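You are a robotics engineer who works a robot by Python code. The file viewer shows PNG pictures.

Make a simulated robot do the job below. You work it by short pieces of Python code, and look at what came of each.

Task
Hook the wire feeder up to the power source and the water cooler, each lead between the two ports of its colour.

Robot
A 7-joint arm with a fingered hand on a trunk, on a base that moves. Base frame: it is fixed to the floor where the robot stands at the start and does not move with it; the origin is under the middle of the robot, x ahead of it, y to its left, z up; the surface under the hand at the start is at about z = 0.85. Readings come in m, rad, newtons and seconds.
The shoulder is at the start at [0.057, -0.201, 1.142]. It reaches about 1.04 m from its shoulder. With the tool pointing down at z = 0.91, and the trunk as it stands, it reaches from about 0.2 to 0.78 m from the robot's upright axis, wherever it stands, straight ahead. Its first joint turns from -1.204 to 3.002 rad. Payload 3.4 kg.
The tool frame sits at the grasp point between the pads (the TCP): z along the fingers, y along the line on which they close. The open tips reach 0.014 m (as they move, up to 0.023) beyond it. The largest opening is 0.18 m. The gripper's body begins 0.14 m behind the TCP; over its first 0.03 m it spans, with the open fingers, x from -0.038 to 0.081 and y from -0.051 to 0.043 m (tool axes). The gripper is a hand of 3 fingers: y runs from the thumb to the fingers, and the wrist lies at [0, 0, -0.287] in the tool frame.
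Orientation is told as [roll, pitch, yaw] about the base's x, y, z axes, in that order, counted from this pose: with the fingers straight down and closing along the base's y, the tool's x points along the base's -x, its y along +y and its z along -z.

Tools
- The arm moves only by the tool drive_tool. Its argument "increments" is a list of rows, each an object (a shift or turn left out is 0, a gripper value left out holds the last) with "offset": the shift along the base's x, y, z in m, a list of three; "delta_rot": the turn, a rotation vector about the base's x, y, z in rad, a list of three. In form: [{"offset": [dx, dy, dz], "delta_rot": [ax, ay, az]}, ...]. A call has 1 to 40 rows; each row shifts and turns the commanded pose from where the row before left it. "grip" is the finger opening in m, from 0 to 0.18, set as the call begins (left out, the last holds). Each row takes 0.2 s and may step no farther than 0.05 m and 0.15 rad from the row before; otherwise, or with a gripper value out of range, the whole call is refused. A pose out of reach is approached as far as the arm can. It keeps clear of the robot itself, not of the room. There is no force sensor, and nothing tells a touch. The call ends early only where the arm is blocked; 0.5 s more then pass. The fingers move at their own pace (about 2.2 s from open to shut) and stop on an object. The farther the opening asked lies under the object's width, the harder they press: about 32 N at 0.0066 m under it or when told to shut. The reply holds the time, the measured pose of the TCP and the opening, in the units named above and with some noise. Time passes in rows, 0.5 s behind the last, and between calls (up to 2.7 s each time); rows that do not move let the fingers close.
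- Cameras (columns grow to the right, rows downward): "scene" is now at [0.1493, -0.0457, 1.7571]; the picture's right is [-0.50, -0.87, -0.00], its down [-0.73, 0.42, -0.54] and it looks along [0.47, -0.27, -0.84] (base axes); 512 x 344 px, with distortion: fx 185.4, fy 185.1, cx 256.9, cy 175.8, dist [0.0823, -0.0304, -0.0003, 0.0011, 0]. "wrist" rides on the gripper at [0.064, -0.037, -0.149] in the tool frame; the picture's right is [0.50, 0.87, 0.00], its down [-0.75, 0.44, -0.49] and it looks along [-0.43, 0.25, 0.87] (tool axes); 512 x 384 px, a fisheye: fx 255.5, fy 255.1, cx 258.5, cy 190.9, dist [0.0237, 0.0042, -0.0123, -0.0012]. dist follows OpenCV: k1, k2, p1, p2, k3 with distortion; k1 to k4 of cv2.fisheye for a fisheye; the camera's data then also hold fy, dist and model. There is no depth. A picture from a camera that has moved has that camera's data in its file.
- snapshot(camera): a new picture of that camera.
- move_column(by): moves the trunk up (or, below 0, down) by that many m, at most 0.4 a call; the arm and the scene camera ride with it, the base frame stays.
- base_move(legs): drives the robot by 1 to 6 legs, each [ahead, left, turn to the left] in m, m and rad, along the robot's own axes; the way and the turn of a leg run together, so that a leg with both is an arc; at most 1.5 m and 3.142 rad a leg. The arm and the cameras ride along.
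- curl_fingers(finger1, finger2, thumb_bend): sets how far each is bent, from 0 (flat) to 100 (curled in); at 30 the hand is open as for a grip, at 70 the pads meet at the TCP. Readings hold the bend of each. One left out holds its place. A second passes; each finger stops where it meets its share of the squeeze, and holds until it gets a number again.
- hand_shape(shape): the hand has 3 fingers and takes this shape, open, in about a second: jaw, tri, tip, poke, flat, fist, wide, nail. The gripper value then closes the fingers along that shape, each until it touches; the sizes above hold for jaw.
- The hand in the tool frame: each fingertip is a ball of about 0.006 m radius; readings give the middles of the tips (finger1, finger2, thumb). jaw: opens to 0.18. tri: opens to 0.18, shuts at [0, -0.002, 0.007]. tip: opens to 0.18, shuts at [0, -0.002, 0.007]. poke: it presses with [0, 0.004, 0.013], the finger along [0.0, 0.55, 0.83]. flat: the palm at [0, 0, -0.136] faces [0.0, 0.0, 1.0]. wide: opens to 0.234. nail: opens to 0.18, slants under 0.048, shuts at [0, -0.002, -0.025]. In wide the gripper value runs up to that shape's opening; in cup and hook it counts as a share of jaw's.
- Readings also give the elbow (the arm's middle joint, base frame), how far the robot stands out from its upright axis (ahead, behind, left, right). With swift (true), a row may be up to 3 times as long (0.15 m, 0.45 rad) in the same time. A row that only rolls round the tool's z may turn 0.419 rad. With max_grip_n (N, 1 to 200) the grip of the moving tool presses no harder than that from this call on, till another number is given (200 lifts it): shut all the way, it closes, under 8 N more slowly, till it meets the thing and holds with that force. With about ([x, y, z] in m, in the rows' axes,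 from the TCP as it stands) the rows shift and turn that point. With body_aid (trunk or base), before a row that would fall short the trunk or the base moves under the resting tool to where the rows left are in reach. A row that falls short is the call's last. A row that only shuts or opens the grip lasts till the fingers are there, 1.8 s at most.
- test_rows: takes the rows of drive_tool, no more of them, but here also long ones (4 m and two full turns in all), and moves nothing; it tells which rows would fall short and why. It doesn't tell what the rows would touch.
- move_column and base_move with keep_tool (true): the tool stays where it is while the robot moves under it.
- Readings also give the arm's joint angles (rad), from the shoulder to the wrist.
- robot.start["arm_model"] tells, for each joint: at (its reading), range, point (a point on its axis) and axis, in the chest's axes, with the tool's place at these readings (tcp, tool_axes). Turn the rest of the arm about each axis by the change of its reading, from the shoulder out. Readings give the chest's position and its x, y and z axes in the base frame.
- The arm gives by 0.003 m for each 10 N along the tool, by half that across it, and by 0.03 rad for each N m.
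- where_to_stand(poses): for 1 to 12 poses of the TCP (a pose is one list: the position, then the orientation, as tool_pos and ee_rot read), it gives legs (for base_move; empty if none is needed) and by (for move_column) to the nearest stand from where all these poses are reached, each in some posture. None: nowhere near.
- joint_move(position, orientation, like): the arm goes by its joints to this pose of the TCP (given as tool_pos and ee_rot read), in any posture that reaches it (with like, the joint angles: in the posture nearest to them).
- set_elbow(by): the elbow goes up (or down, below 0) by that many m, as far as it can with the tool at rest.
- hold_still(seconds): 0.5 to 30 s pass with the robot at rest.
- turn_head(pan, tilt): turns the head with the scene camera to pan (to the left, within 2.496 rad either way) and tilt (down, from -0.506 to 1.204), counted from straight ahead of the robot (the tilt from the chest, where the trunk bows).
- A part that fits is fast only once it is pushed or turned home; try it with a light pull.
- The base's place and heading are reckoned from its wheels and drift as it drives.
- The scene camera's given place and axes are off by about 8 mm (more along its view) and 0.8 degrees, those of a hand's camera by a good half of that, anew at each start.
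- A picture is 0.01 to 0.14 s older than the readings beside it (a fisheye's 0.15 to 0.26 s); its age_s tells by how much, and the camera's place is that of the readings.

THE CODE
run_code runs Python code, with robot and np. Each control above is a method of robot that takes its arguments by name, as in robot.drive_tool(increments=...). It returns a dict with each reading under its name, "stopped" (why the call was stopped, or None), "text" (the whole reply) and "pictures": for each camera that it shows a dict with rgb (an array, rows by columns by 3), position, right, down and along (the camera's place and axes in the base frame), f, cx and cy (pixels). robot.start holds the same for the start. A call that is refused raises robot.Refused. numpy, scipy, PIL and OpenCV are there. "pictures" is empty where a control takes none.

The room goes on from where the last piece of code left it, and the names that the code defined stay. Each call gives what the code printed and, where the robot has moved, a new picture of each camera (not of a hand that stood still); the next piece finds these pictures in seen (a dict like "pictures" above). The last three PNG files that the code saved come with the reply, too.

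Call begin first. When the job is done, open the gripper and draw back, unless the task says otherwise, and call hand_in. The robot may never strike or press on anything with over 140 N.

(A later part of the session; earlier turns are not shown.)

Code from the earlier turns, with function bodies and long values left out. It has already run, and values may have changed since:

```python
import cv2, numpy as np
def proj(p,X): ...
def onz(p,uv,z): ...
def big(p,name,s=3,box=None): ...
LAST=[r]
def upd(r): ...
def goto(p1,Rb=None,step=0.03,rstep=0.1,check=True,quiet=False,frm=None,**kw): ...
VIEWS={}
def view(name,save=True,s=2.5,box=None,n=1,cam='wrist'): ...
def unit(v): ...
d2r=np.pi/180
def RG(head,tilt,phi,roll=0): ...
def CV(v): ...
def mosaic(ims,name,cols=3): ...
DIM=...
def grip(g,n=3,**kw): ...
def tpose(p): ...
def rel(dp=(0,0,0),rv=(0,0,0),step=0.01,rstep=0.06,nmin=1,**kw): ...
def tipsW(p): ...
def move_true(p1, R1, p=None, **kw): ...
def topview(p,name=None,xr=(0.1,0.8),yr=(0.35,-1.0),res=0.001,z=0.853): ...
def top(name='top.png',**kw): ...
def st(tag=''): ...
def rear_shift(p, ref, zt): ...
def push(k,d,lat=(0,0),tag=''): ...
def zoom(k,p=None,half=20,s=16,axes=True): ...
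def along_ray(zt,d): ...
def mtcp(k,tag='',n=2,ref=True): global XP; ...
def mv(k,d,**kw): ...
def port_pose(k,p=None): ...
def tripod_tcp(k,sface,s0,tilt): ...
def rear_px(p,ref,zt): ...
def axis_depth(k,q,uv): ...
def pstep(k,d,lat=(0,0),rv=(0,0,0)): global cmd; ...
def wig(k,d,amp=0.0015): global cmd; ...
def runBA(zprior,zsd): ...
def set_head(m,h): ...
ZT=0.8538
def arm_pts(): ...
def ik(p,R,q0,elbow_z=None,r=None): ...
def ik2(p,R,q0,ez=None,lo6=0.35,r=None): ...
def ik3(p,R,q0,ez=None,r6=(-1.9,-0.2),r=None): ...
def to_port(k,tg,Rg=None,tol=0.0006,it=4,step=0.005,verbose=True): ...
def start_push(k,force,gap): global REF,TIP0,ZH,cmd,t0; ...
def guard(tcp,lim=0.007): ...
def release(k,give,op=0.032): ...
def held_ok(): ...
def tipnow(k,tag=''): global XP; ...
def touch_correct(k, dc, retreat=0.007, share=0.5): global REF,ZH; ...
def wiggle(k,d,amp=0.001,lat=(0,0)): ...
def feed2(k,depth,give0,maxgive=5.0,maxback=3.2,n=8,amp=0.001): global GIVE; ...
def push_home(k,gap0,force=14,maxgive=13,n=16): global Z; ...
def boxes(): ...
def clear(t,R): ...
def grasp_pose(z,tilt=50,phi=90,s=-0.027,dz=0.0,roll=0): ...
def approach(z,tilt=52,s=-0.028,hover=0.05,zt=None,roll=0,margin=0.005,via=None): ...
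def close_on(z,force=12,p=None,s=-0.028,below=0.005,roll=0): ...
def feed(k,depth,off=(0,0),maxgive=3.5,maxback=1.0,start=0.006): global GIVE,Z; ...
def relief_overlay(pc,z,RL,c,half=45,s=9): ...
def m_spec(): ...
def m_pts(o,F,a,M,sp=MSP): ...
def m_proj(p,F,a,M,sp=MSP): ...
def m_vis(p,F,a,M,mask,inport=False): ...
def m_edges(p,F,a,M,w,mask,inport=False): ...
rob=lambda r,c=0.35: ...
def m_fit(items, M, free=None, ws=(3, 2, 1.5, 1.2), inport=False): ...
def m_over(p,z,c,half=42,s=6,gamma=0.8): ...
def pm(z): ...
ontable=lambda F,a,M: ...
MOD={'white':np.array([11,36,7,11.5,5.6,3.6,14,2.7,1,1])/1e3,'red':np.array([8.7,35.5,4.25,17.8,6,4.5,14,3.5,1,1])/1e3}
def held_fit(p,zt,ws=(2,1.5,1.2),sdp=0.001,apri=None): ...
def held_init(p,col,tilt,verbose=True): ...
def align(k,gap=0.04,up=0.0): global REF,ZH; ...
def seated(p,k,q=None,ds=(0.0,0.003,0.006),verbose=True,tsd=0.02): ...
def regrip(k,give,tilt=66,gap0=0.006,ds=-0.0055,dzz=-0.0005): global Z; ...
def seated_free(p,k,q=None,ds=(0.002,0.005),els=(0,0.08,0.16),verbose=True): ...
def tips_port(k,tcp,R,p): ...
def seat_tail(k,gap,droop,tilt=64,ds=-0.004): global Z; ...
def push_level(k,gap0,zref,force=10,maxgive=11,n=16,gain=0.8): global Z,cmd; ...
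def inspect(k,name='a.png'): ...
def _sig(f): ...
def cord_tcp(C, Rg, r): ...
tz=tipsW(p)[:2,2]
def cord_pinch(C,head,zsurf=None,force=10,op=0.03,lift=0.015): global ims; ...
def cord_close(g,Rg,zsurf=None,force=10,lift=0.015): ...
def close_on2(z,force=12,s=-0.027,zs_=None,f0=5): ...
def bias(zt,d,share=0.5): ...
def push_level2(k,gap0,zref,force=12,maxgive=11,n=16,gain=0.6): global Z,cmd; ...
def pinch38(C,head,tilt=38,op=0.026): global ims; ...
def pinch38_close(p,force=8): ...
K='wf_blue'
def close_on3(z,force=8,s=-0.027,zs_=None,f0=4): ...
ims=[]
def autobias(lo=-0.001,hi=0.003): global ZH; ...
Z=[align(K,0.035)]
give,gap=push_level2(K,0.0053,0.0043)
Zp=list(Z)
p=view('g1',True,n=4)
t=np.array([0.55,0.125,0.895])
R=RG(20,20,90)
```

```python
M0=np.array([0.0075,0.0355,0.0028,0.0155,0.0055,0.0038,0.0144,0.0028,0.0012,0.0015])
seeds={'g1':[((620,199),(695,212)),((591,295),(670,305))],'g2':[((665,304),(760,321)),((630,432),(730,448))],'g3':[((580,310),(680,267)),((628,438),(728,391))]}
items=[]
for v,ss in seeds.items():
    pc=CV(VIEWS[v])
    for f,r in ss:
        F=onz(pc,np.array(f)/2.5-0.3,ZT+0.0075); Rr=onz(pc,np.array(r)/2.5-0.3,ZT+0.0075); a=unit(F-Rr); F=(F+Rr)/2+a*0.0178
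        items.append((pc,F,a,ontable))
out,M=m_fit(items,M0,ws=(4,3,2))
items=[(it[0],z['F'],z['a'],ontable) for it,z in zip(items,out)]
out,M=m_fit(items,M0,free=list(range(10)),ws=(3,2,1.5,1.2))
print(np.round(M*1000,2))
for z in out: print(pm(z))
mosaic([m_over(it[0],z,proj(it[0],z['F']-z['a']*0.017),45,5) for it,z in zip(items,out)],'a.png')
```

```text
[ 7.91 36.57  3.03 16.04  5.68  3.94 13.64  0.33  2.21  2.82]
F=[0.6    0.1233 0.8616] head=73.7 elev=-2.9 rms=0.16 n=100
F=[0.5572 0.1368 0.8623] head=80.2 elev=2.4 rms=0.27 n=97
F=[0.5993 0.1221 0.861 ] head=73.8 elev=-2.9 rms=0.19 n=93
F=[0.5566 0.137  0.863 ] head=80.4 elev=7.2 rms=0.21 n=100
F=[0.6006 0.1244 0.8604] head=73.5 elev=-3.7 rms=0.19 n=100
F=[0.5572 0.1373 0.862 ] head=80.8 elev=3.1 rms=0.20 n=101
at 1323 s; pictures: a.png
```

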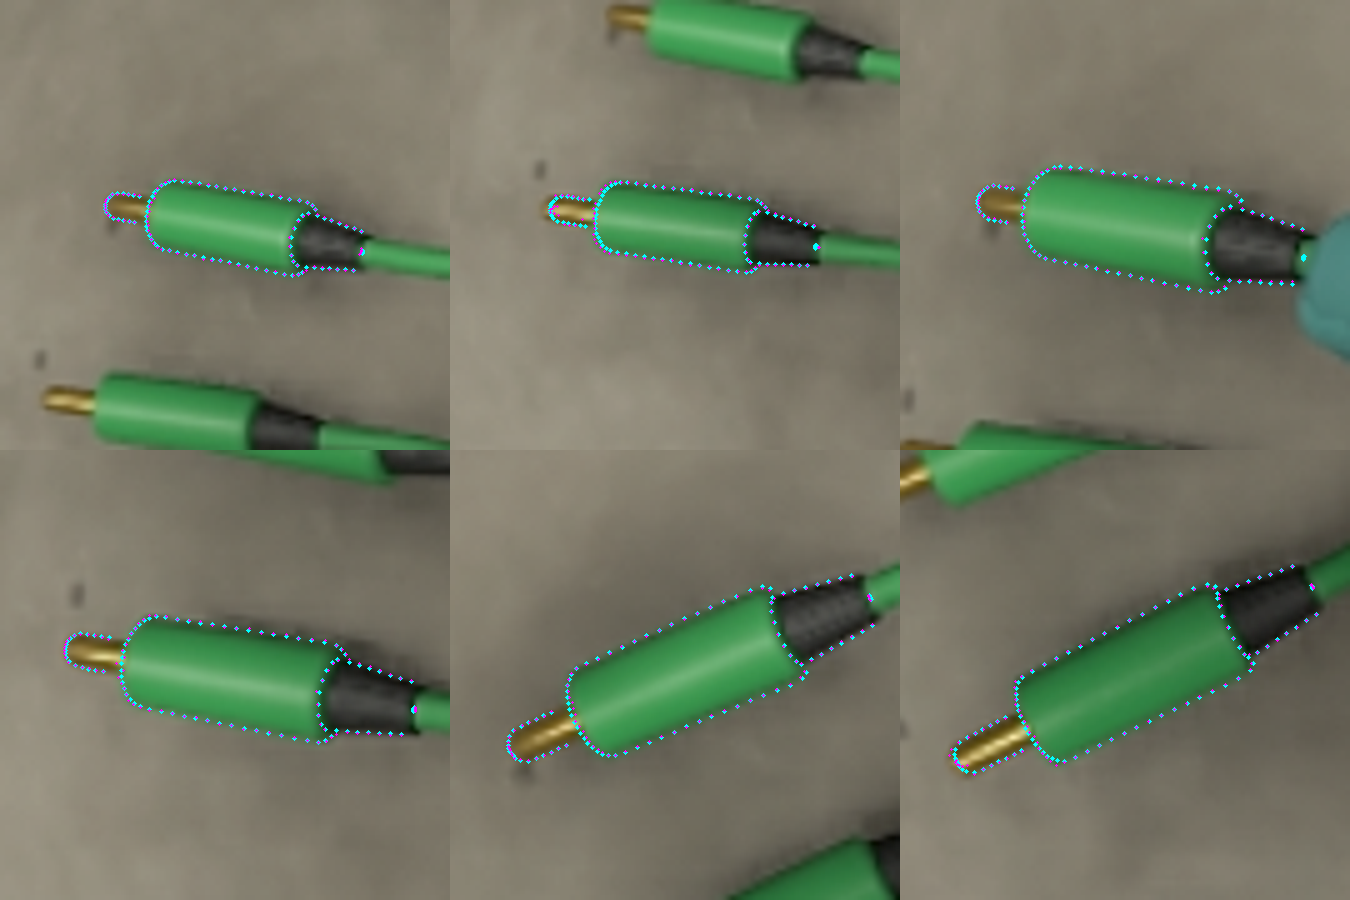

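```python
M1=M.copy(); M1[7]=0.0027; M1[8]=0.0015; M1[6]=0.0142; M1[1]=0.0357
items=[(it[0],z['F'],z['a'],ontable) for it,z in zip(items,out)]
out,M=m_fit(items,M1,free=[0,1,2,3,4,5,6,9],ws=(2,1.5,1.2)); print(np.round(M*1000,2),[round(z['rms'],2) for z in out])
MOD['green']=M.copy(); DIM['green']=list(M[:4])
rel([-0.03,0,0.07],step=0.015); grip(0.03)
Rg=RG(86,0,90); print(clear(np.array([0.520,-0.102,0.865]),Rg))
goto([0.50,-0.05,0.97],RG(70,10,90),step=0.02,rstep=0.07)
g,Rg,p=cord_pinch((0.5195,-0.1005),87,op=0.026); mosaic(ims,'a.png')
```

```text
[ 7.9  35.94  3.02 16.32  5.66  3.88 14.58  2.7   1.5   2.89] [0.15, 0.28, 0.19, 0.21, 0.21, 0.24]
(np.float64(0.018), ('ps', 0))
at [ 0.5001 -0.0494  0.971 ] err mm [0.1 0.6 1. ] rot err [0.003 0.002 0.001] q [1.709, 0.538, -1.29, 1.4, -1.552, 1.691, -0.353]
hover tcp [ 0.5195 -0.1026  0.8754] tips [ 17.5   8.5   6.7 -17.2  10.5   6.7   0.  -18.6   6.9] tipz [0.8687 0.8687 0.8684] op 0.0257
at 1335 s; pictures: scene, wrist, a.png
```

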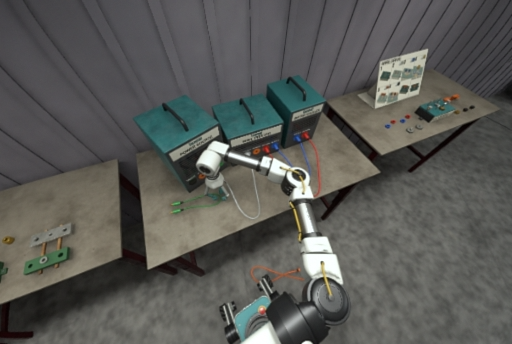

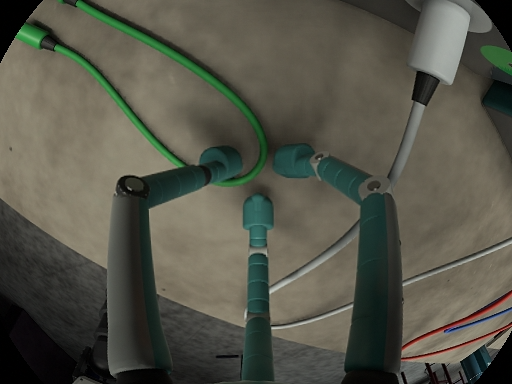

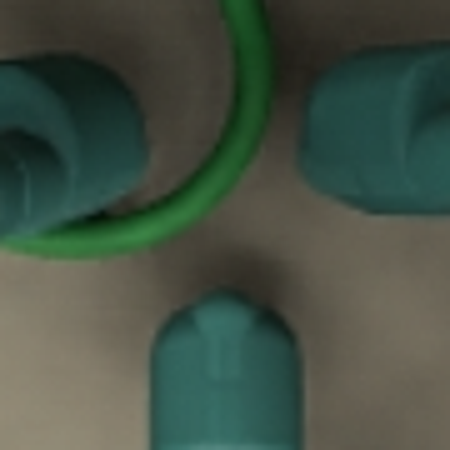

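```python
p=cord_close(g,Rg,force=8)
W=[((0.50,-0.07,0.96),RG(76,8,90)),((0.49,-0.005,1.04),RG(64,20,90)),((0.49,0.05,1.11),RG(52,30,90)),((0.48,0.05,1.19),RG(42,38,90))]
print([clear(np.array(t),R) for t,R in W])
T=np.array(LAST[0]['fingertips'])
if T[2,1]<-0.0055:
    for t,R in W[:2]: goto(t,R,step=0.012,rstep=0.05,quiet=True); st('w')
mosaic(ims,'a.png',4)
```

```text
low tcp [ 0.5194 -0.1014  0.8646] tips [ 17.5   8.5   6.7 -17.2  10.5   6.7   0.  -18.6   6.9] tipz [0.858  0.858  0.8577] op 0.0257
part tcp [ 0.5195 -0.1013  0.8647] tips [ 10.9   6.4   7.3 -10.7   6.4   6.9   0.  -11.8   7. ] tipz [0.8575 0.8579 0.8577] op 0.0121
shut tcp [ 0.52   -0.1022  0.8671] tips [ 5.8  3.9  9.7 -7.7  3.3  9.5  0.8 -5.8  7.4] tipz [0.8574 0.8576 0.8597] op 0.0001
lift tcp [ 0.5206 -0.1029  0.8824] tips [ 5.8  3.9  9.7 -7.7  3.3  9.5  0.8 -5.8  7.4] tipz [0.8727 0.8729 0.875 ] op 0.0001
[(np.float64(0.038), ('ps', 0)), (np.float64(0.06), ('ps', 0)), (np.float64(0.084), ('ps', 0)), (np.float64(0.13), ('ps', 7))]
w tcp [ 0.5006 -0.0684  0.9624] tips [ 5.8  3.9  9.7 -5.9  3.8  9.3  0.8 -5.8  7.4] tipz [0.9523 0.9527 0.956 ] op 0.0001
w tcp [ 0.4917 -0.0038  1.0397] tips [ 5.8  3.9  9.7 -5.9  3.8  9.3  0.8 -5.8  7.4] tipz [1.0292 1.0296 1.0347] op 0.0001
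at 1350 s; pictures: scene, wrist, a.png
```

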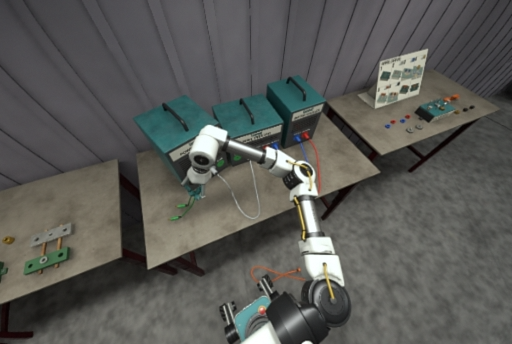

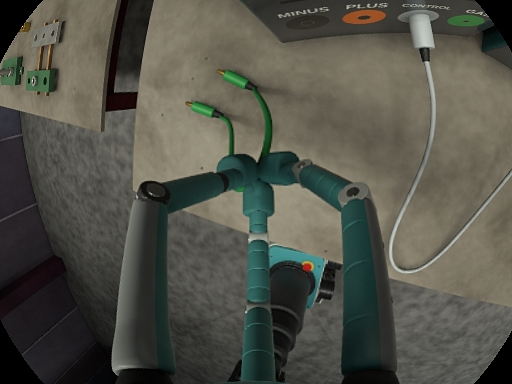

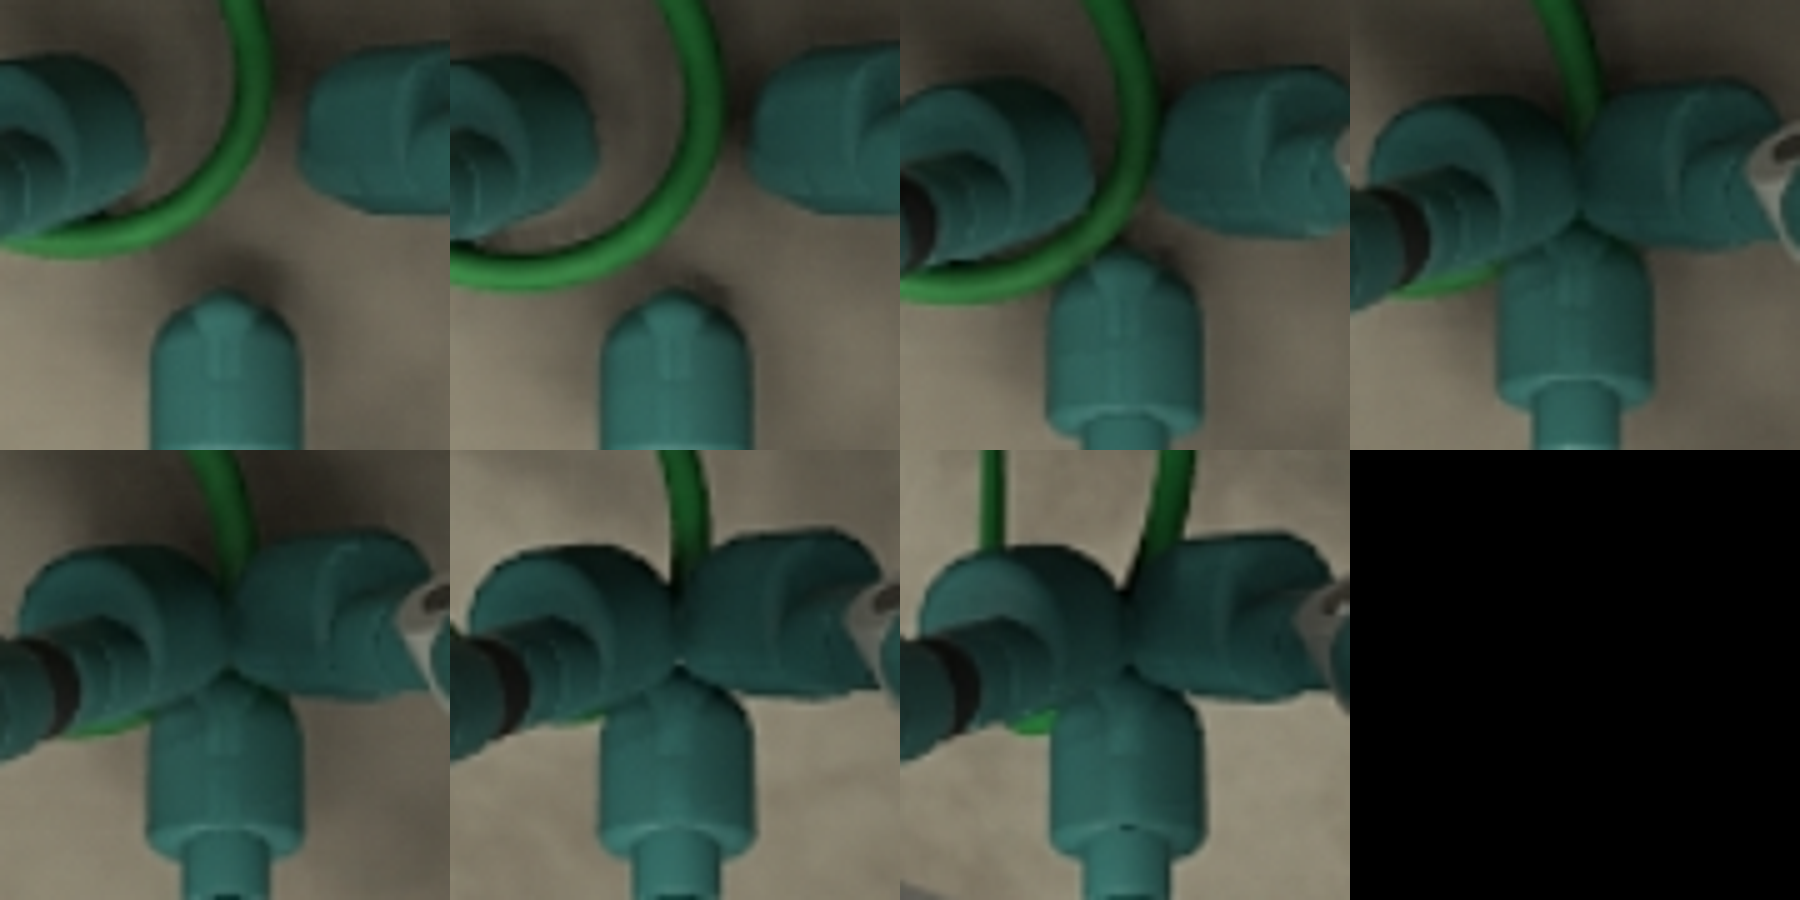

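```python
ims=[]
for t,R in W[2:]: goto(t,R,step=0.014,rstep=0.05,quiet=True)
st('w')
if LAST[0]['fingertips'][2][1]<-0.004:
    goto([0.51,-0.20,1.19],RG(8,38,90),step=0.012,rstep=0.04,quiet=True)
    t=np.array([0.585,-0.235,1.165]); R=RG(0,36,90); print(clear(t,R))
    goto(t,R,step=0.007,rstep=0.04,quiet=True); upd(robot.hold_still(seconds=1.5)); p=st('w'); big(p,'h.png',2)
    top('top.png')
```

```text
w tcp [0.4825 0.0491 1.1932] tips [ 0.3  2.3  6.6 -4.   3.   7.8  0.1 -5.2  8.7] tipz [1.1866 1.1852 1.1895] op 0.0001
(np.float64(0.073), ('ps', 7))
w tcp [ 0.584  -0.2345  1.1671] tips [ 0.3  2.3  6.6 -4.   3.   7.8  0.1 -5.2  8.7] tipz [1.1604 1.1591 1.1632] op 0.0001
at 1366 s; pictures: scene, wrist, h.png, top.png
```

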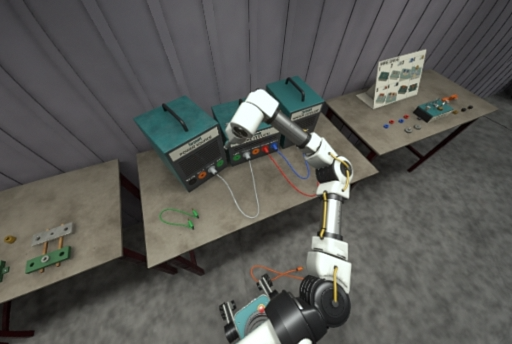

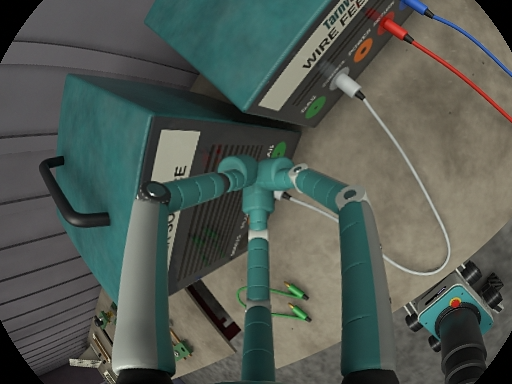

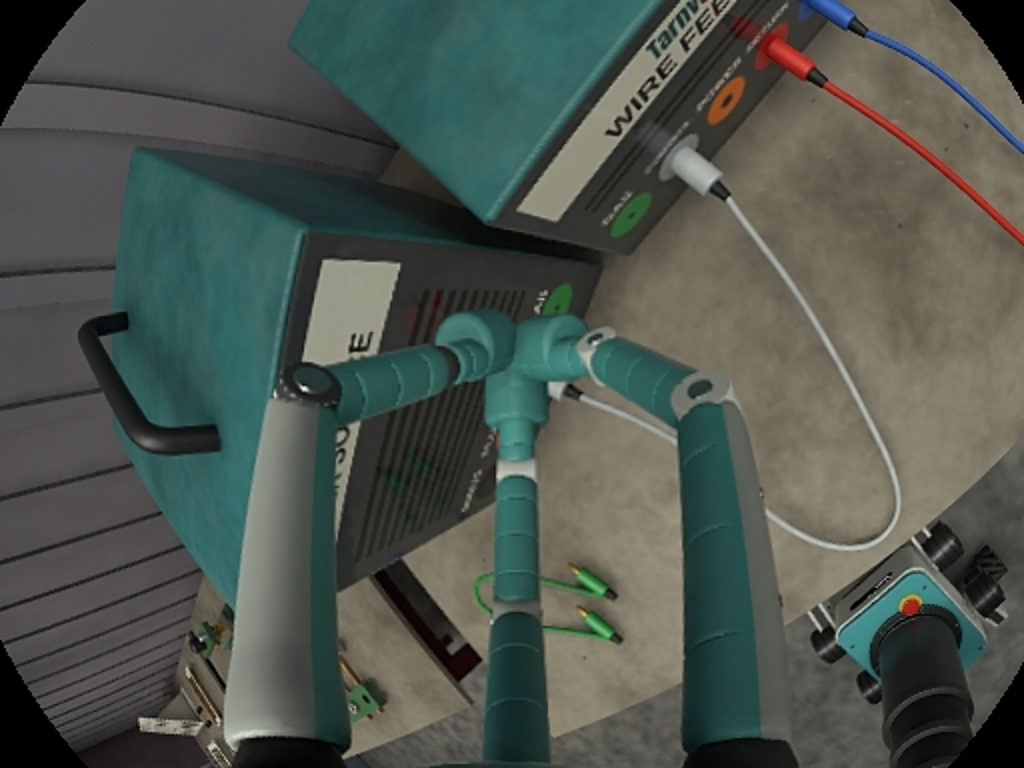

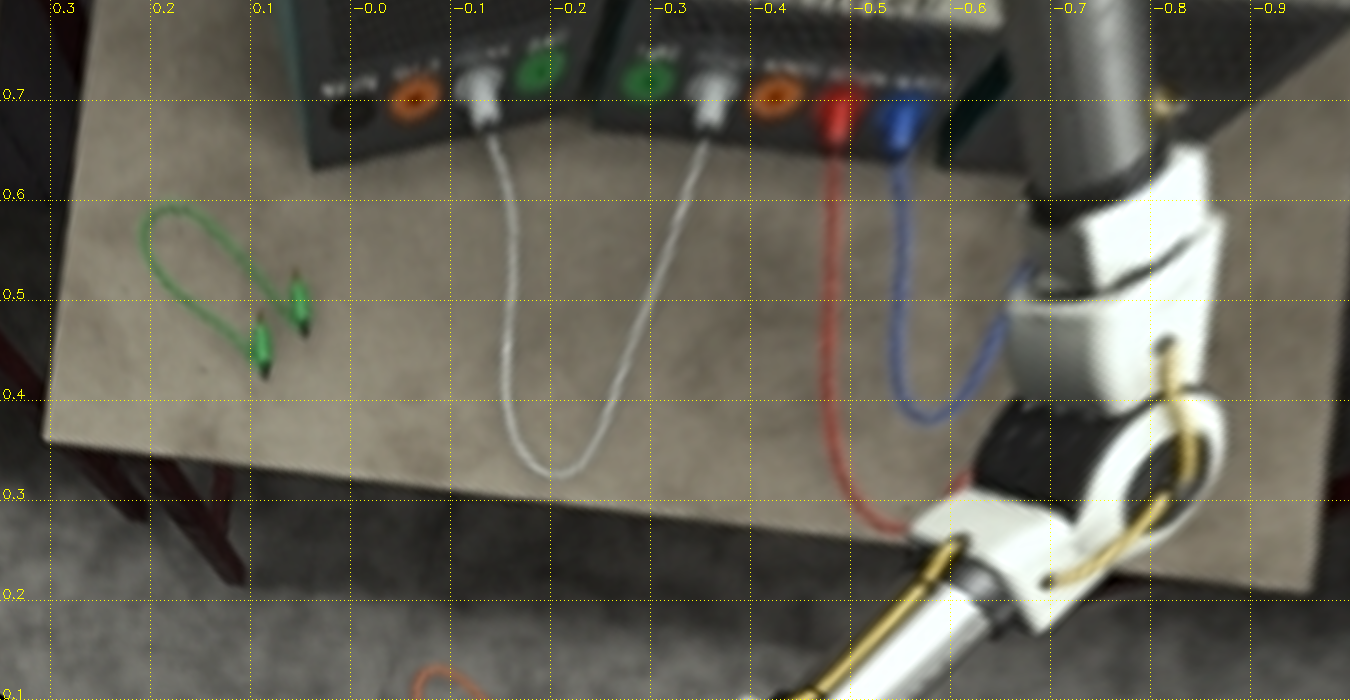

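```python
grip(0.05,max_grip_n=8)
goto([0.48,-0.05,1.10],RG(30,30,90),step=0.03,rstep=0.08)
t=np.array([0.50,0.13,0.97]); R=RG(45,15,90); print(clear(t,R)); goto(t,R,step=0.025,rstep=0.08); grip(0.10)
p=view('g4',True,n=2); topview(CV(p),'top.png',xr=(0.36,0.68),yr=(0.32,-0.1),res=0.0004,z=ZT+0.003)
```

```text
at [ 0.4786 -0.0478  1.1015] err mm [-1.4  2.2  1.5] rot err [ 0.    -0.    -0.001] q [1.824, 0.677, -1.126, 1.754, -1.662, 1.625, 0.546]
(np.float64(0.052), ('ps', 0))
at [0.5025 0.1282 0.9692] err mm [ 2.5 -1.8 -0.8] rot err [-0.006  0.001  0.001] q [1.726, 0.188, -1.302, 1.286, -1.703, 1.597, 0.297]
at 1374 s; pictures: scene, wrist, g4.png, top.png
```

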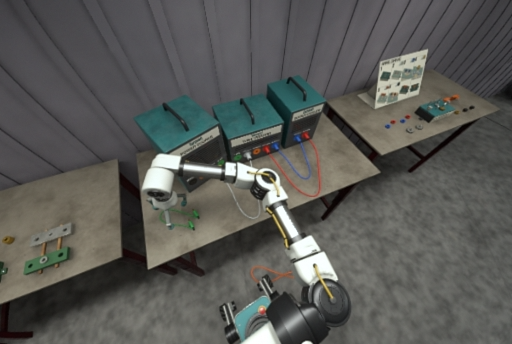

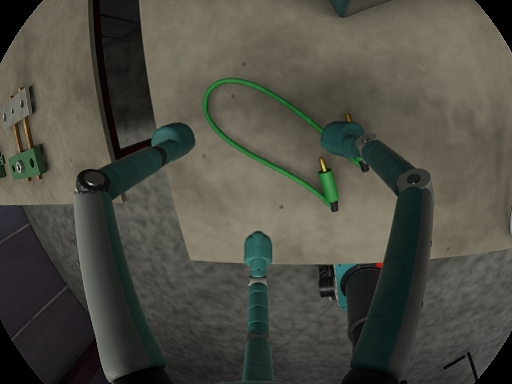

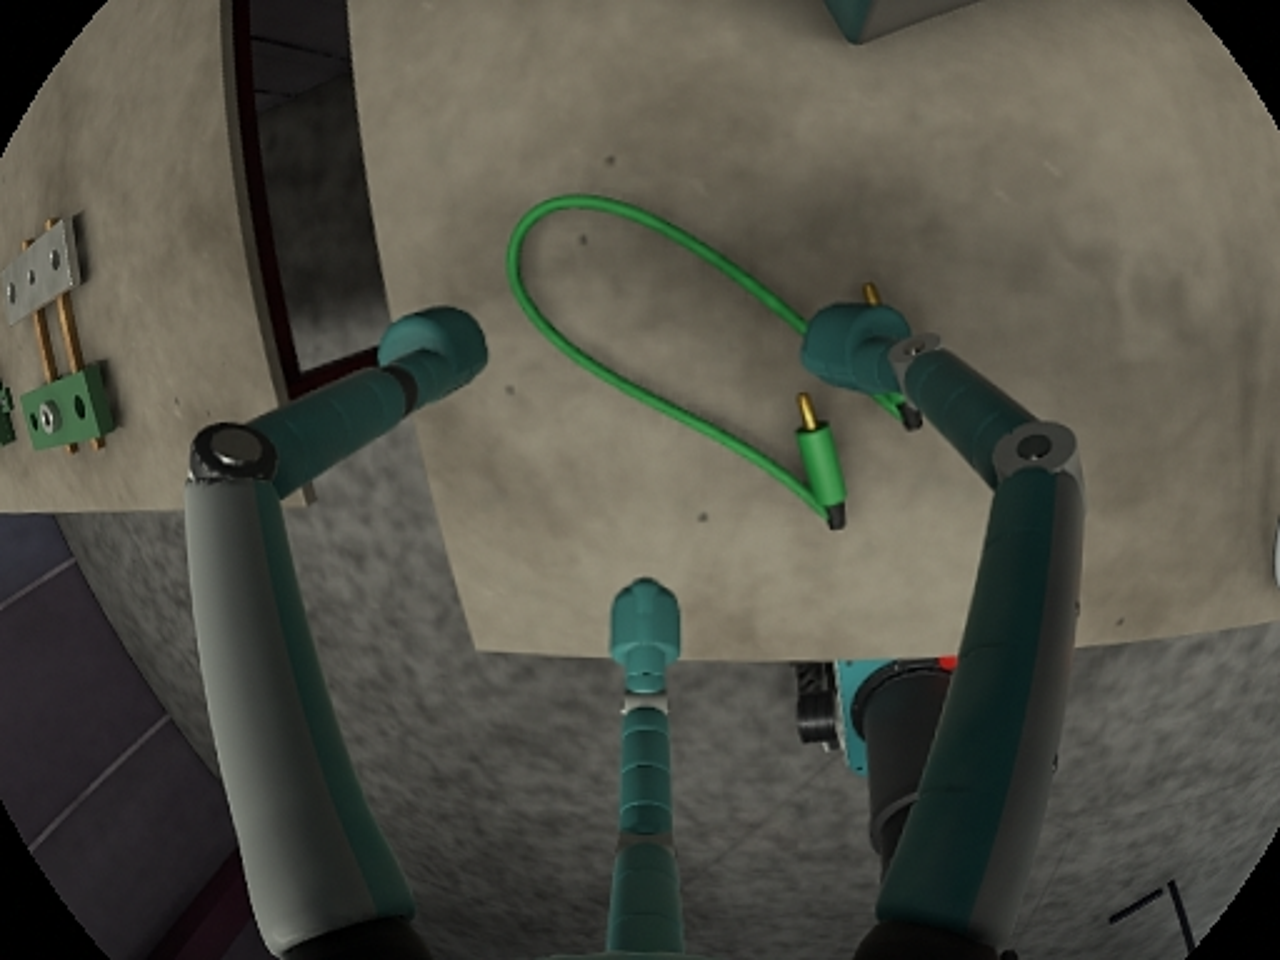

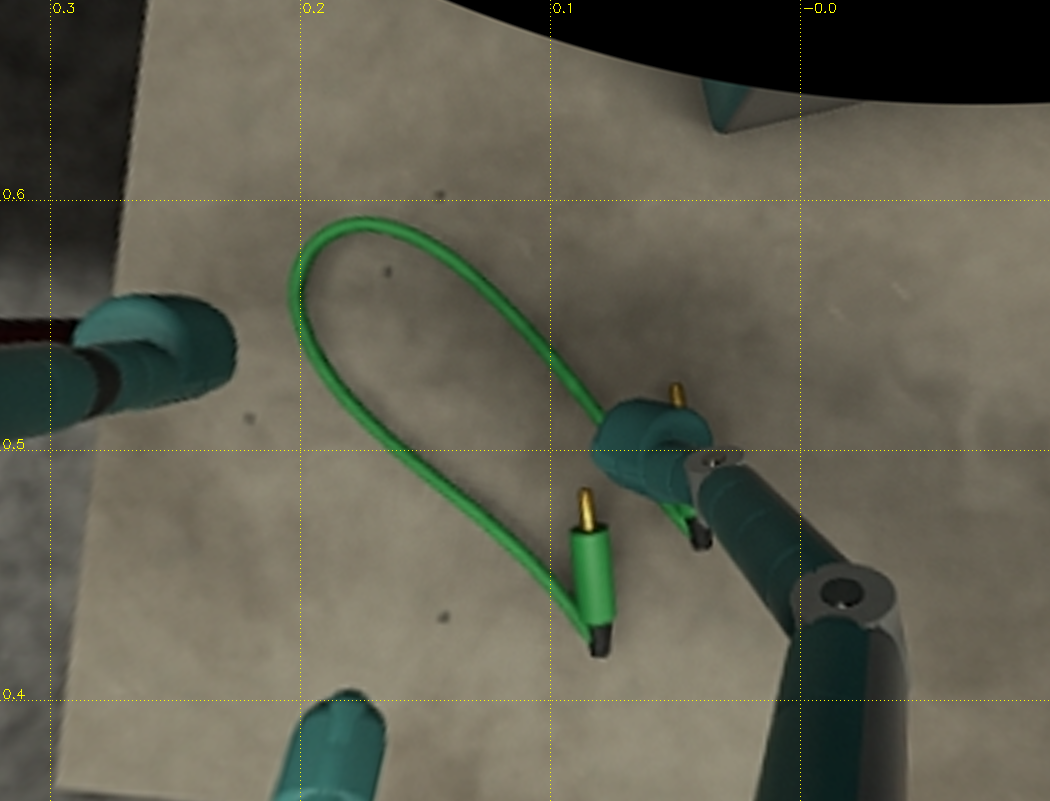

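```python
C=np.array([0.5835,0.192])-0.004*np.array([0.707,0.707])
g,Rg,p=cord_pinch(C,45,op=0.024)
t,R=tpose(p); tz=tipsW(p)[:,2]
rel([g[0]-t[0],g[1]-t[1],ZT+0.0050-tz.min()],step=0.003); st('low')
grip(0.012,max_grip_n=8); p=st('part'); tz=tipsW(p)[:,2]
rel([0,0,ZT+0.0040-tz.mean()-0.002],step=0.003); st('press')
grip(0.0,n=1,max_grip_n=8); st('shut')
rel([0,0,0.015],step=0.004); p=st('lift'); mosaic(ims,'a.png')
```

```text
would fall short: row 3 (row 3: joint 2 at its end (1 is at the shoulder); short by 0.009 m and 0.017 rad; another posture of the arm reaches the last pose; with body_aid the robot looks for a place from which the rows are in reach)
fingertips at the last pose, as now bent (base frame): [[0.584, 0.171, 0.887], [0.561, 0.194, 0.887], [0.592, 0.201, 0.887]]
Traceback (most recent call last):
  File "code157", line 2, in <module>
    g,Rg,p=cord_pinch(C,45,op=0.024)
           ~~~~~~~~~~^^^^^^^^^^^^^^^
  File "code112", line 6, in cord_pinch
    goto(g+[0,0,0.03],Rg,step=0.015,rstep=0.06,quiet=True)
    ~~~~^^^^^^^^^^^^^^^^^^^^^^^^^^^^^^^^^^^^^^^^^^^^^^^^^^
  File "code6", line 28, in goto
    if check and not test(p1,Rb): raise RuntimeError('not reachable')
                                  ^^^^^^^^^^^^^^^^^^^^^^^^^^^^^^^^^^^
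RuntimeError: not reachable
at 1376 s; pictures: scene, wrist
```

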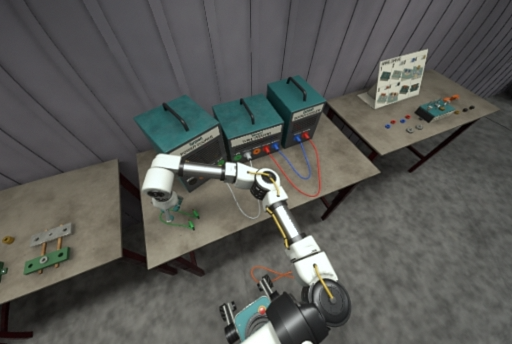

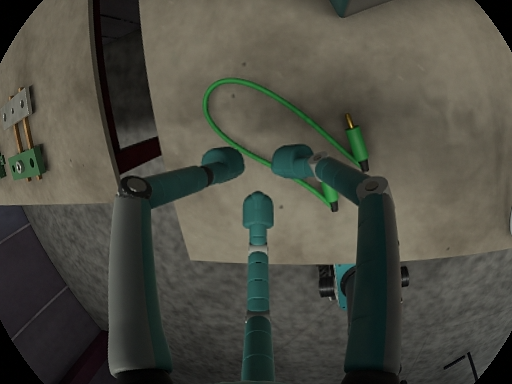

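```python
ims=[]
Rg=RG(35,22,90); grip(0.0,n=1,max_grip_n=5)
C=np.array([0.548,0.160,ZT+0.0048]); g=C-Rg@np.array([0,0.003,0.007]); print(clear(g,Rg))
goto(g+[0,0,0.03],Rg,step=0.015,rstep=0.06)
p=view('_s',False); move_true(g+[0,0,0.008],Rg,p,step=0.005); p=st('hover'); tz=tipsW(p)[:2,2]
rel([0,0,ZT+0.0048-tz.min()],step=0.003); st('low')
rel([-0.045,0.004,0],step=0.005); st('d1')
rel([-0.04,0.0,0],step=0.005); st('d2')
rel([0.008,-0.004,0.03],step=0.008); rel([0,-0.02,0.06],step=0.015); grip(0.10,max_grip_n=8)
p=view('g4',False,n=2); topview(CV(p),'top.png',xr=(0.36,0.68),yr=(0.32,-0.1),res=0.0004,z=ZT+0.003); mosaic(ims,'a.png',4)
```

```text
(np.float64(0.041), ('ps', 0))
at [0.5477 0.1619 0.8966] err mm [-0.4  1.8  0.4] rot err [-0.    -0.003 -0.004] q [1.63, 0.145, -1.361, 1.251, -1.88, 1.396, 0.48]
hover tcp [0.5479 0.1614 0.8727] tips [ 4.9  2.1  8.3 -4.4  3.6  8.3  0.2 -4.5  7.1] tipz [0.8642 0.8636 0.8678] op 0.0
low tcp [0.5482 0.1605 0.8681] tips [ 4.9  2.1  8.3 -4.4  3.6  8.3  0.2 -4.5  7.1] tipz [0.8596 0.859  0.8632] op 0.0
d1 tcp [0.5032 0.1639 0.868 ] tips [ 4.9  2.1  8.3 -5.2  2.6  6.9  0.2 -4.5  7.1] tipz [0.8595 0.8606 0.8631] op 0.0
d2 tcp [0.4637 0.1633 0.8673] tips [ 4.9  2.1  8.3 -5.2  2.6  6.9  0.2 -4.5  7.1] tipz [0.8588 0.86   0.8624] op 0.0
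at 1393 s; pictures: scene, wrist, top.png, a.png
```

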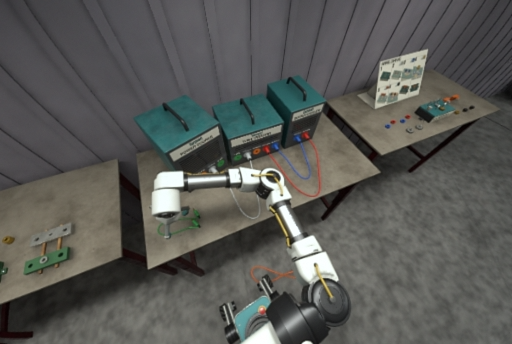

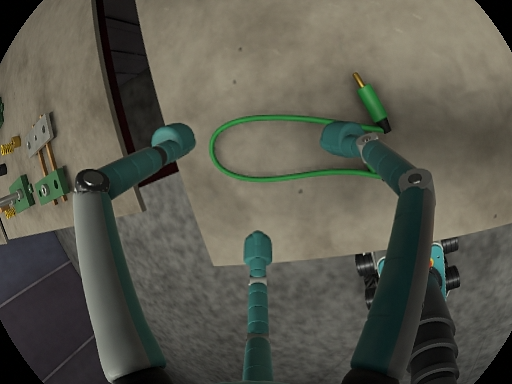

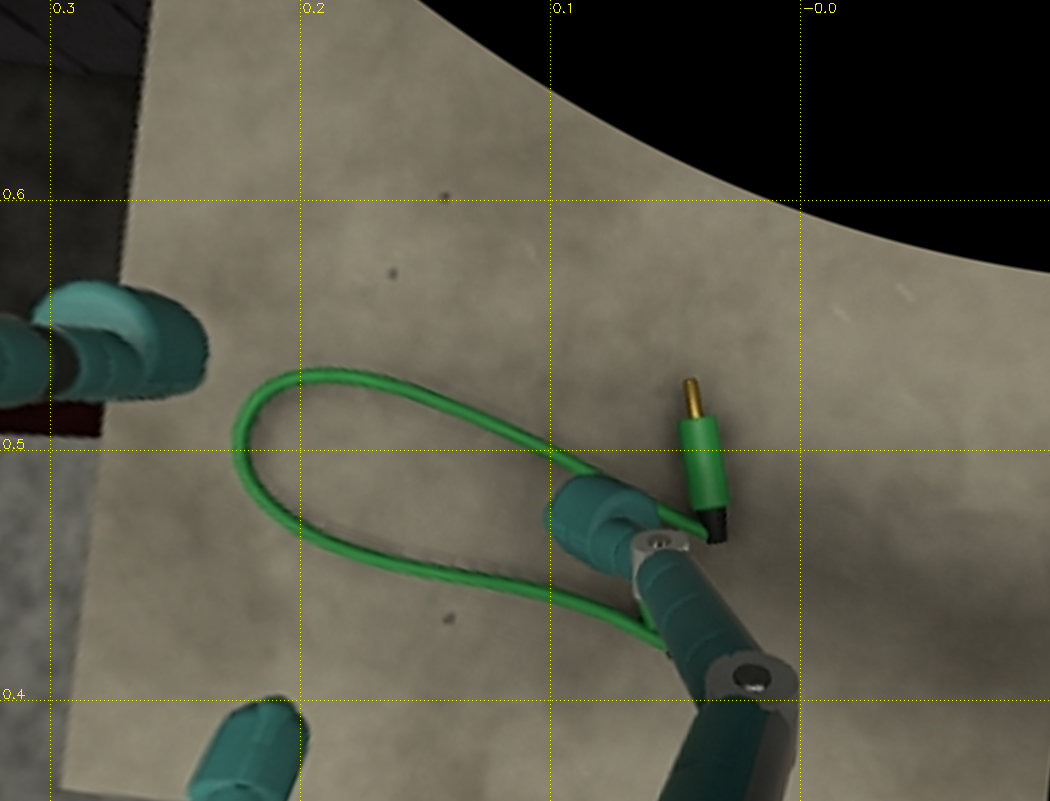

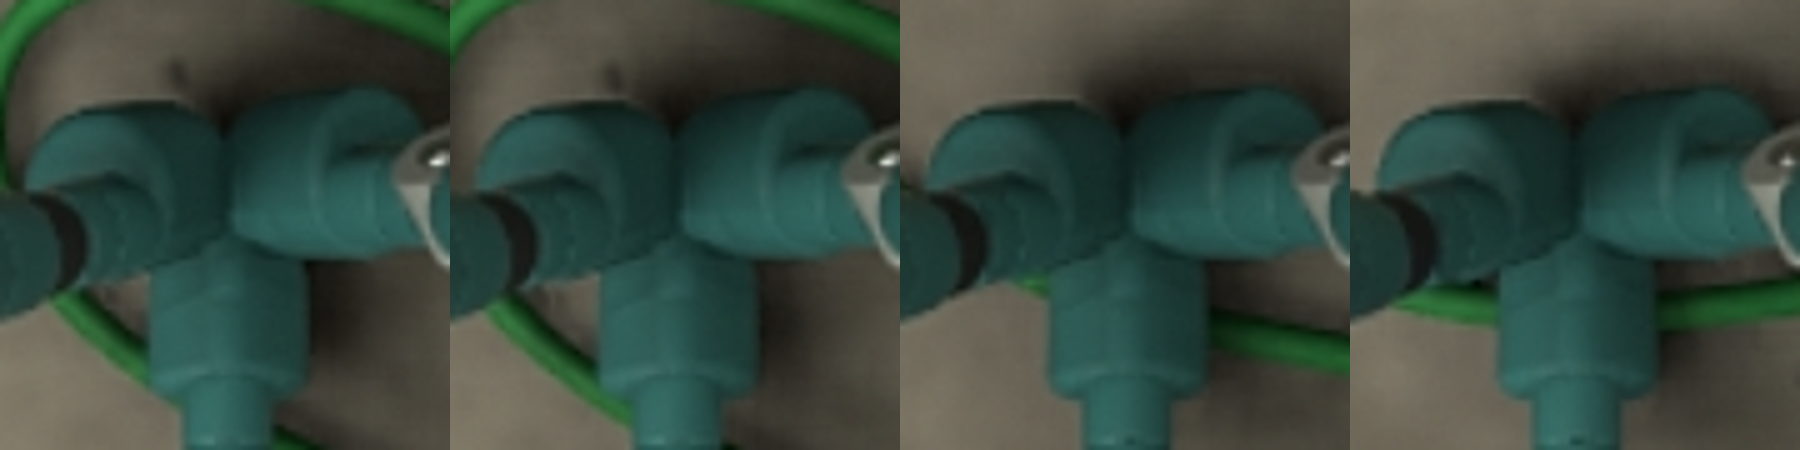

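```python
hd=72; u=np.array([np.cos(hd*d2r),np.sin(hd*d2r)])
C=np.array([0.508,0.2232])-0.004*u
g,Rg,p=cord_pinch(C,hd,op=0.024)
t,R=tpose(p); tz=tipsW(p)[:,2]
rel([g[0]-t[0],g[1]-t[1],ZT+0.0050-tz.min()],step=0.003); st('low')
grip(0.012,max_grip_n=8); p=st('part'); tz=tipsW(p)[:,2]
rel([0,0,ZT+0.0040-tz.mean()-0.002],step=0.003); st('press')
grip(0.0,n=1,max_grip_n=8); st('shut')
rel([0,0,0.015],step=0.004); p=st('lift'); mosaic(ims,'a.png'); print(LAST[0]['joint angles'])
```

```text
hover tcp [0.5053 0.2171 0.8727] tips [ 15.7   8.9   7.1 -14.7   9.6   7.6  -1.  -19.2   6.5] tipz [0.8657 0.8651 0.8663] op 0.0253
low tcp [0.5062 0.2171 0.8672] tips [ 15.7   8.9   7.1 -14.7   9.6   7.6  -1.  -19.2   6.5] tipz [0.8601 0.8596 0.8607] op 0.0253
part tcp [0.5063 0.217  0.8673] tips [  9.9   5.7   7.5 -10.    6.    7.    0.5 -11.9   6.8] tipz [0.8598 0.8603 0.8605] op 0.0112
press tcp [0.5053 0.2168 0.8665] tips [ 11.    6.5   6.1  -9.6   6.1   7.3   0.5 -11.9   6.8] tipz [0.8604 0.8592 0.8597] op 0.0114
shut tcp [0.5069 0.2179 0.8655] tips [ 4.4  3.6  6.6 -2.5  4.8  6.2 -0.5 -7.9  8.1] tipz [0.8589 0.8593 0.8575] op 0.0015
lift tcp [0.5056 0.2172 0.8793] tips [ 4.4  3.6  6.6 -2.5  4.8  6.2 -0.5 -7.9  8.1] tipz [0.8727 0.873  0.8712] op 0.0013
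[1.689, -0.244, -1.429, 0.639, -1.695, 1.648, -0.377]
at 1410 s; pictures: scene, wrist, a.png
```

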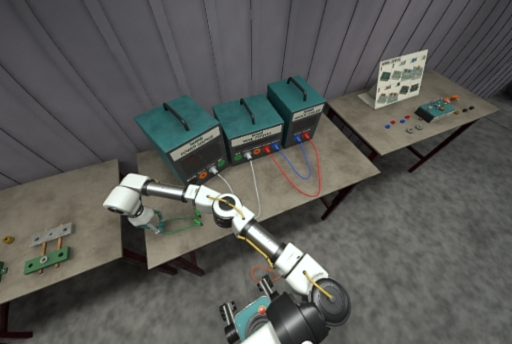

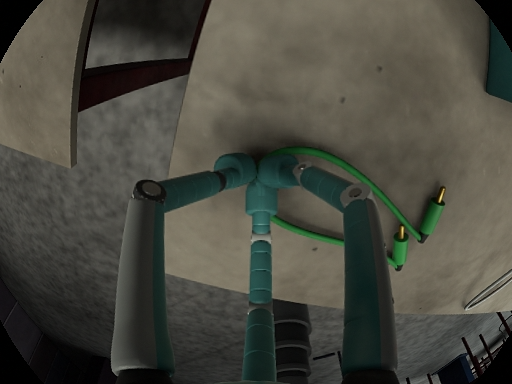

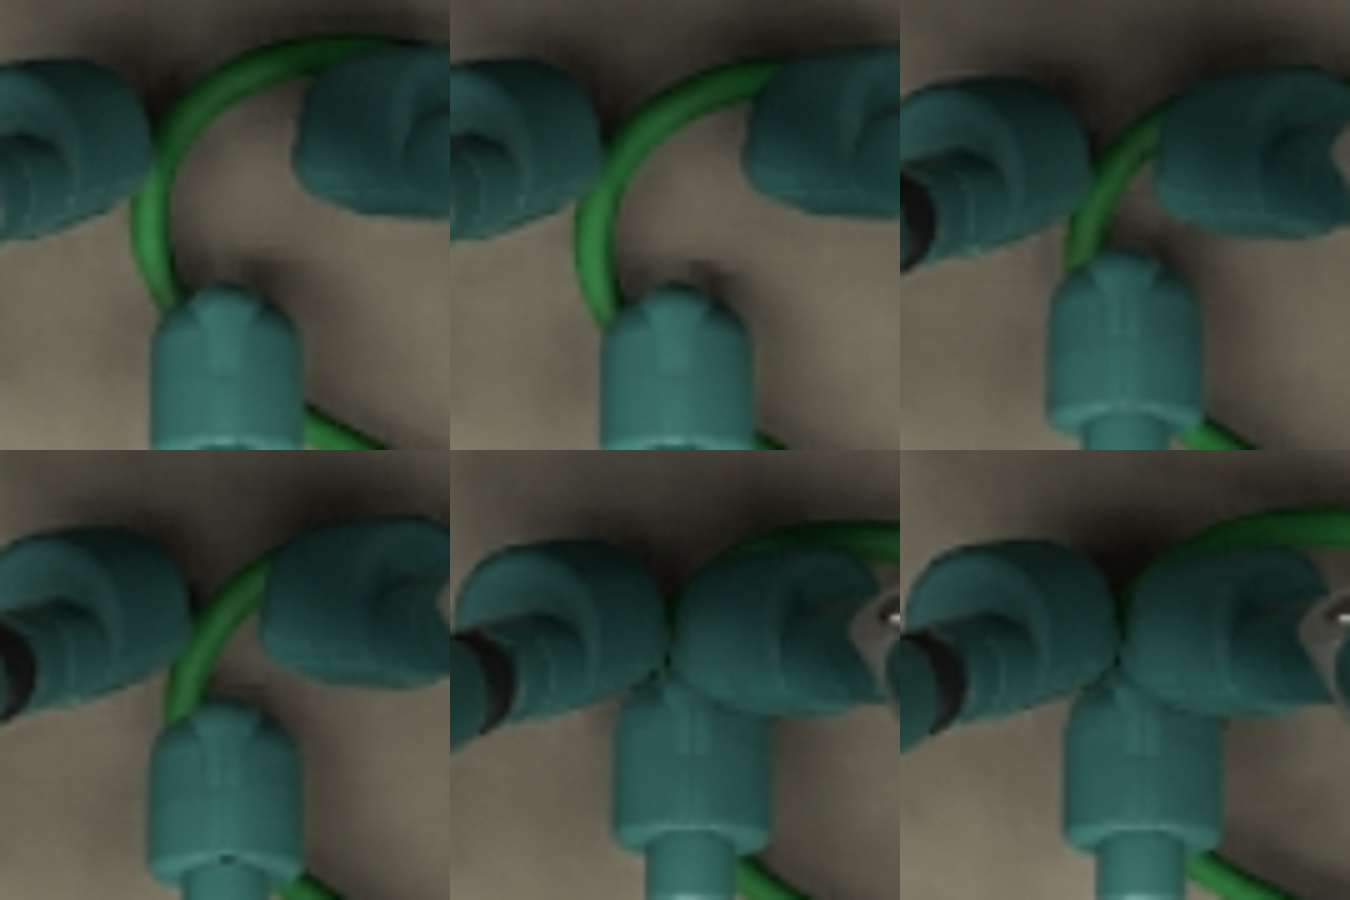

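```python
def cgap():
    T=np.array(LAST[0]['fingertips']); return (T[:2,1].mean()-T[2,1])*1000
ims=[]
W=[((0.495,0.19,0.96),RG(72,15,90)),((0.48,0.135,1.03),RG(70,30,90)),((0.465,0.08,1.09),RG(64,42,90)),((0.46,0.06,1.135),RG(58,46,90))]
print([clear(np.array(t),R) for t,R in W])
for t,R in W:
    goto(t,R,step=0.010,rstep=0.04,quiet=True); p=st('w'); print(cgap())
    if cgap()<10.5: break
mosaic(ims,'a.png',4)
```

```text
[(np.float64(0.104), ('ps', 4)), (np.float64(0.064), ('ps', 0)), (np.float64(0.102), ('ps', 0)), (np.float64(0.132), ('ps', 0))]
w tcp [0.4961 0.1892 0.9596] tips [ 4.4  3.6  6.6 -2.5  4.8  6.2 -0.5 -7.9  8.1] tipz [0.9523 0.9524 0.9538] op 0.0018
12.1
w tcp [0.4775 0.1331 1.0308] tips [ 4.4  3.6  6.6 -2.5  4.8  6.2  0.4 -8.   6.9] tipz [1.0233 1.023  1.0288] op 0.0019
12.2
w tcp [0.4658 0.0782 1.0914] tips [ 4.4  3.6  6.6 -3.   6.1  5.8  0.1 -6.9  6.9] tipz [1.084  1.083  1.0909] op 0.0019
11.75
w tcp [0.4615 0.0629 1.1377] tips [ 4.4  3.6  6.6 -3.   6.1  5.8  0.1 -6.9  6.9] tipz [1.1306 1.1293 1.1379] op 0.0019
11.75
at 1425 s; pictures: scene, wrist, a.png
```

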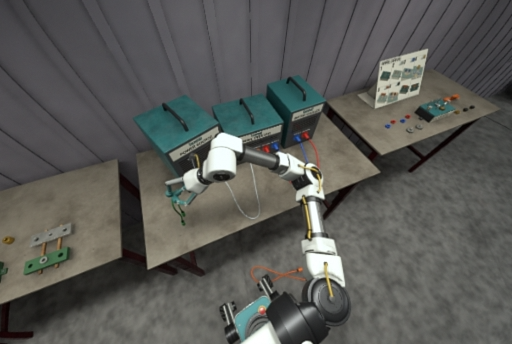

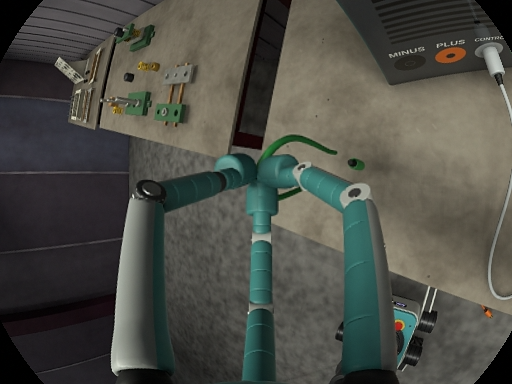

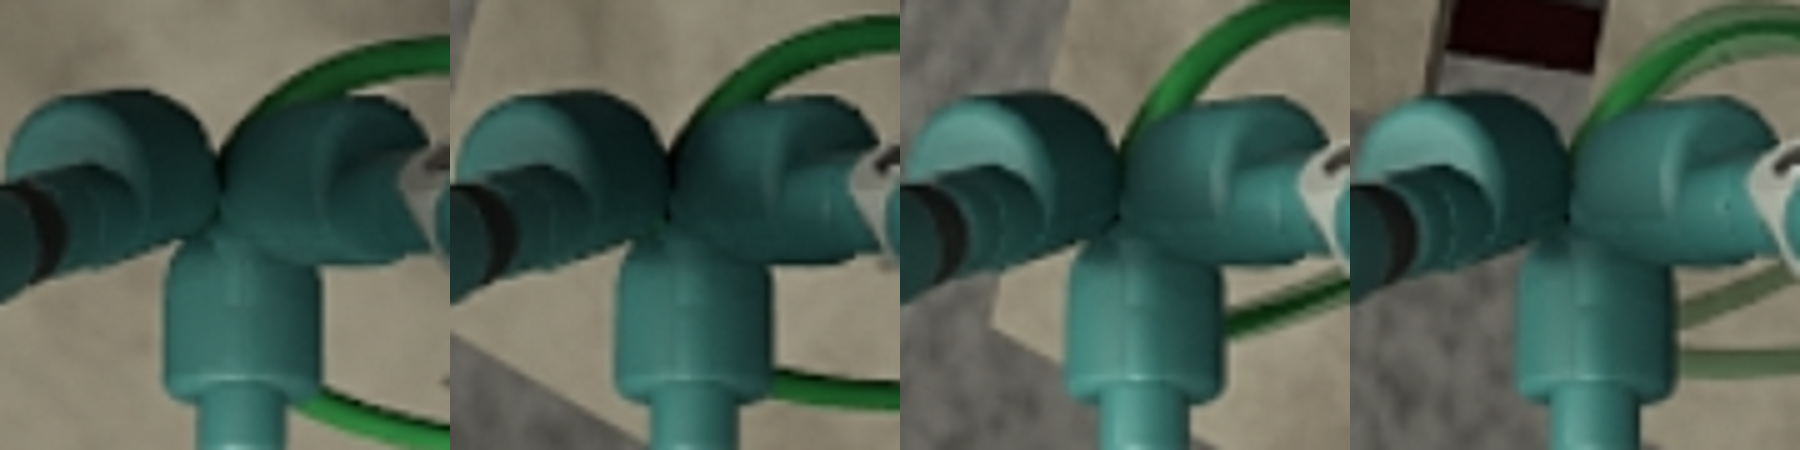

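```python
ims=[]
goto([0.47,0.0,1.185],RG(45,46,90),step=0.010,rstep=0.04,quiet=True)
goto([0.51,-0.21,1.185],RG(8,46,90),step=0.011,rstep=0.04,quiet=True); st('w'); print(cgap())
if cgap()>10:
    t=np.array([0.605,-0.238,1.15]); R=RG(0,44,90); print(clear(t,R))
    goto(t,R,step=0.007,rstep=0.04,quiet=True); upd(robot.hold_still(seconds=3)); p=st('w'); print(cgap()); big(p,'h.png',2)
    top('top.png')
```

```text
w tcp [ 0.5069 -0.2115  1.1838] tips [ 4.4  3.6  6.6 -3.3  5.7  6.   0.1 -6.9  6.9] tipz [1.1767 1.1756 1.1841] op 0.0019
11.549999999999999
(np.float64(0.065), ('ps', 7))
w tcp [ 0.6037 -0.24    1.1504] tips [ 4.4  3.6  6.6 -2.7  5.5  6.2  0.1 -6.9  6.9] tipz [1.1432 1.1421 1.1502] op 0.0019
11.45
at 1449 s; pictures: scene, wrist, h.png, top.png
```

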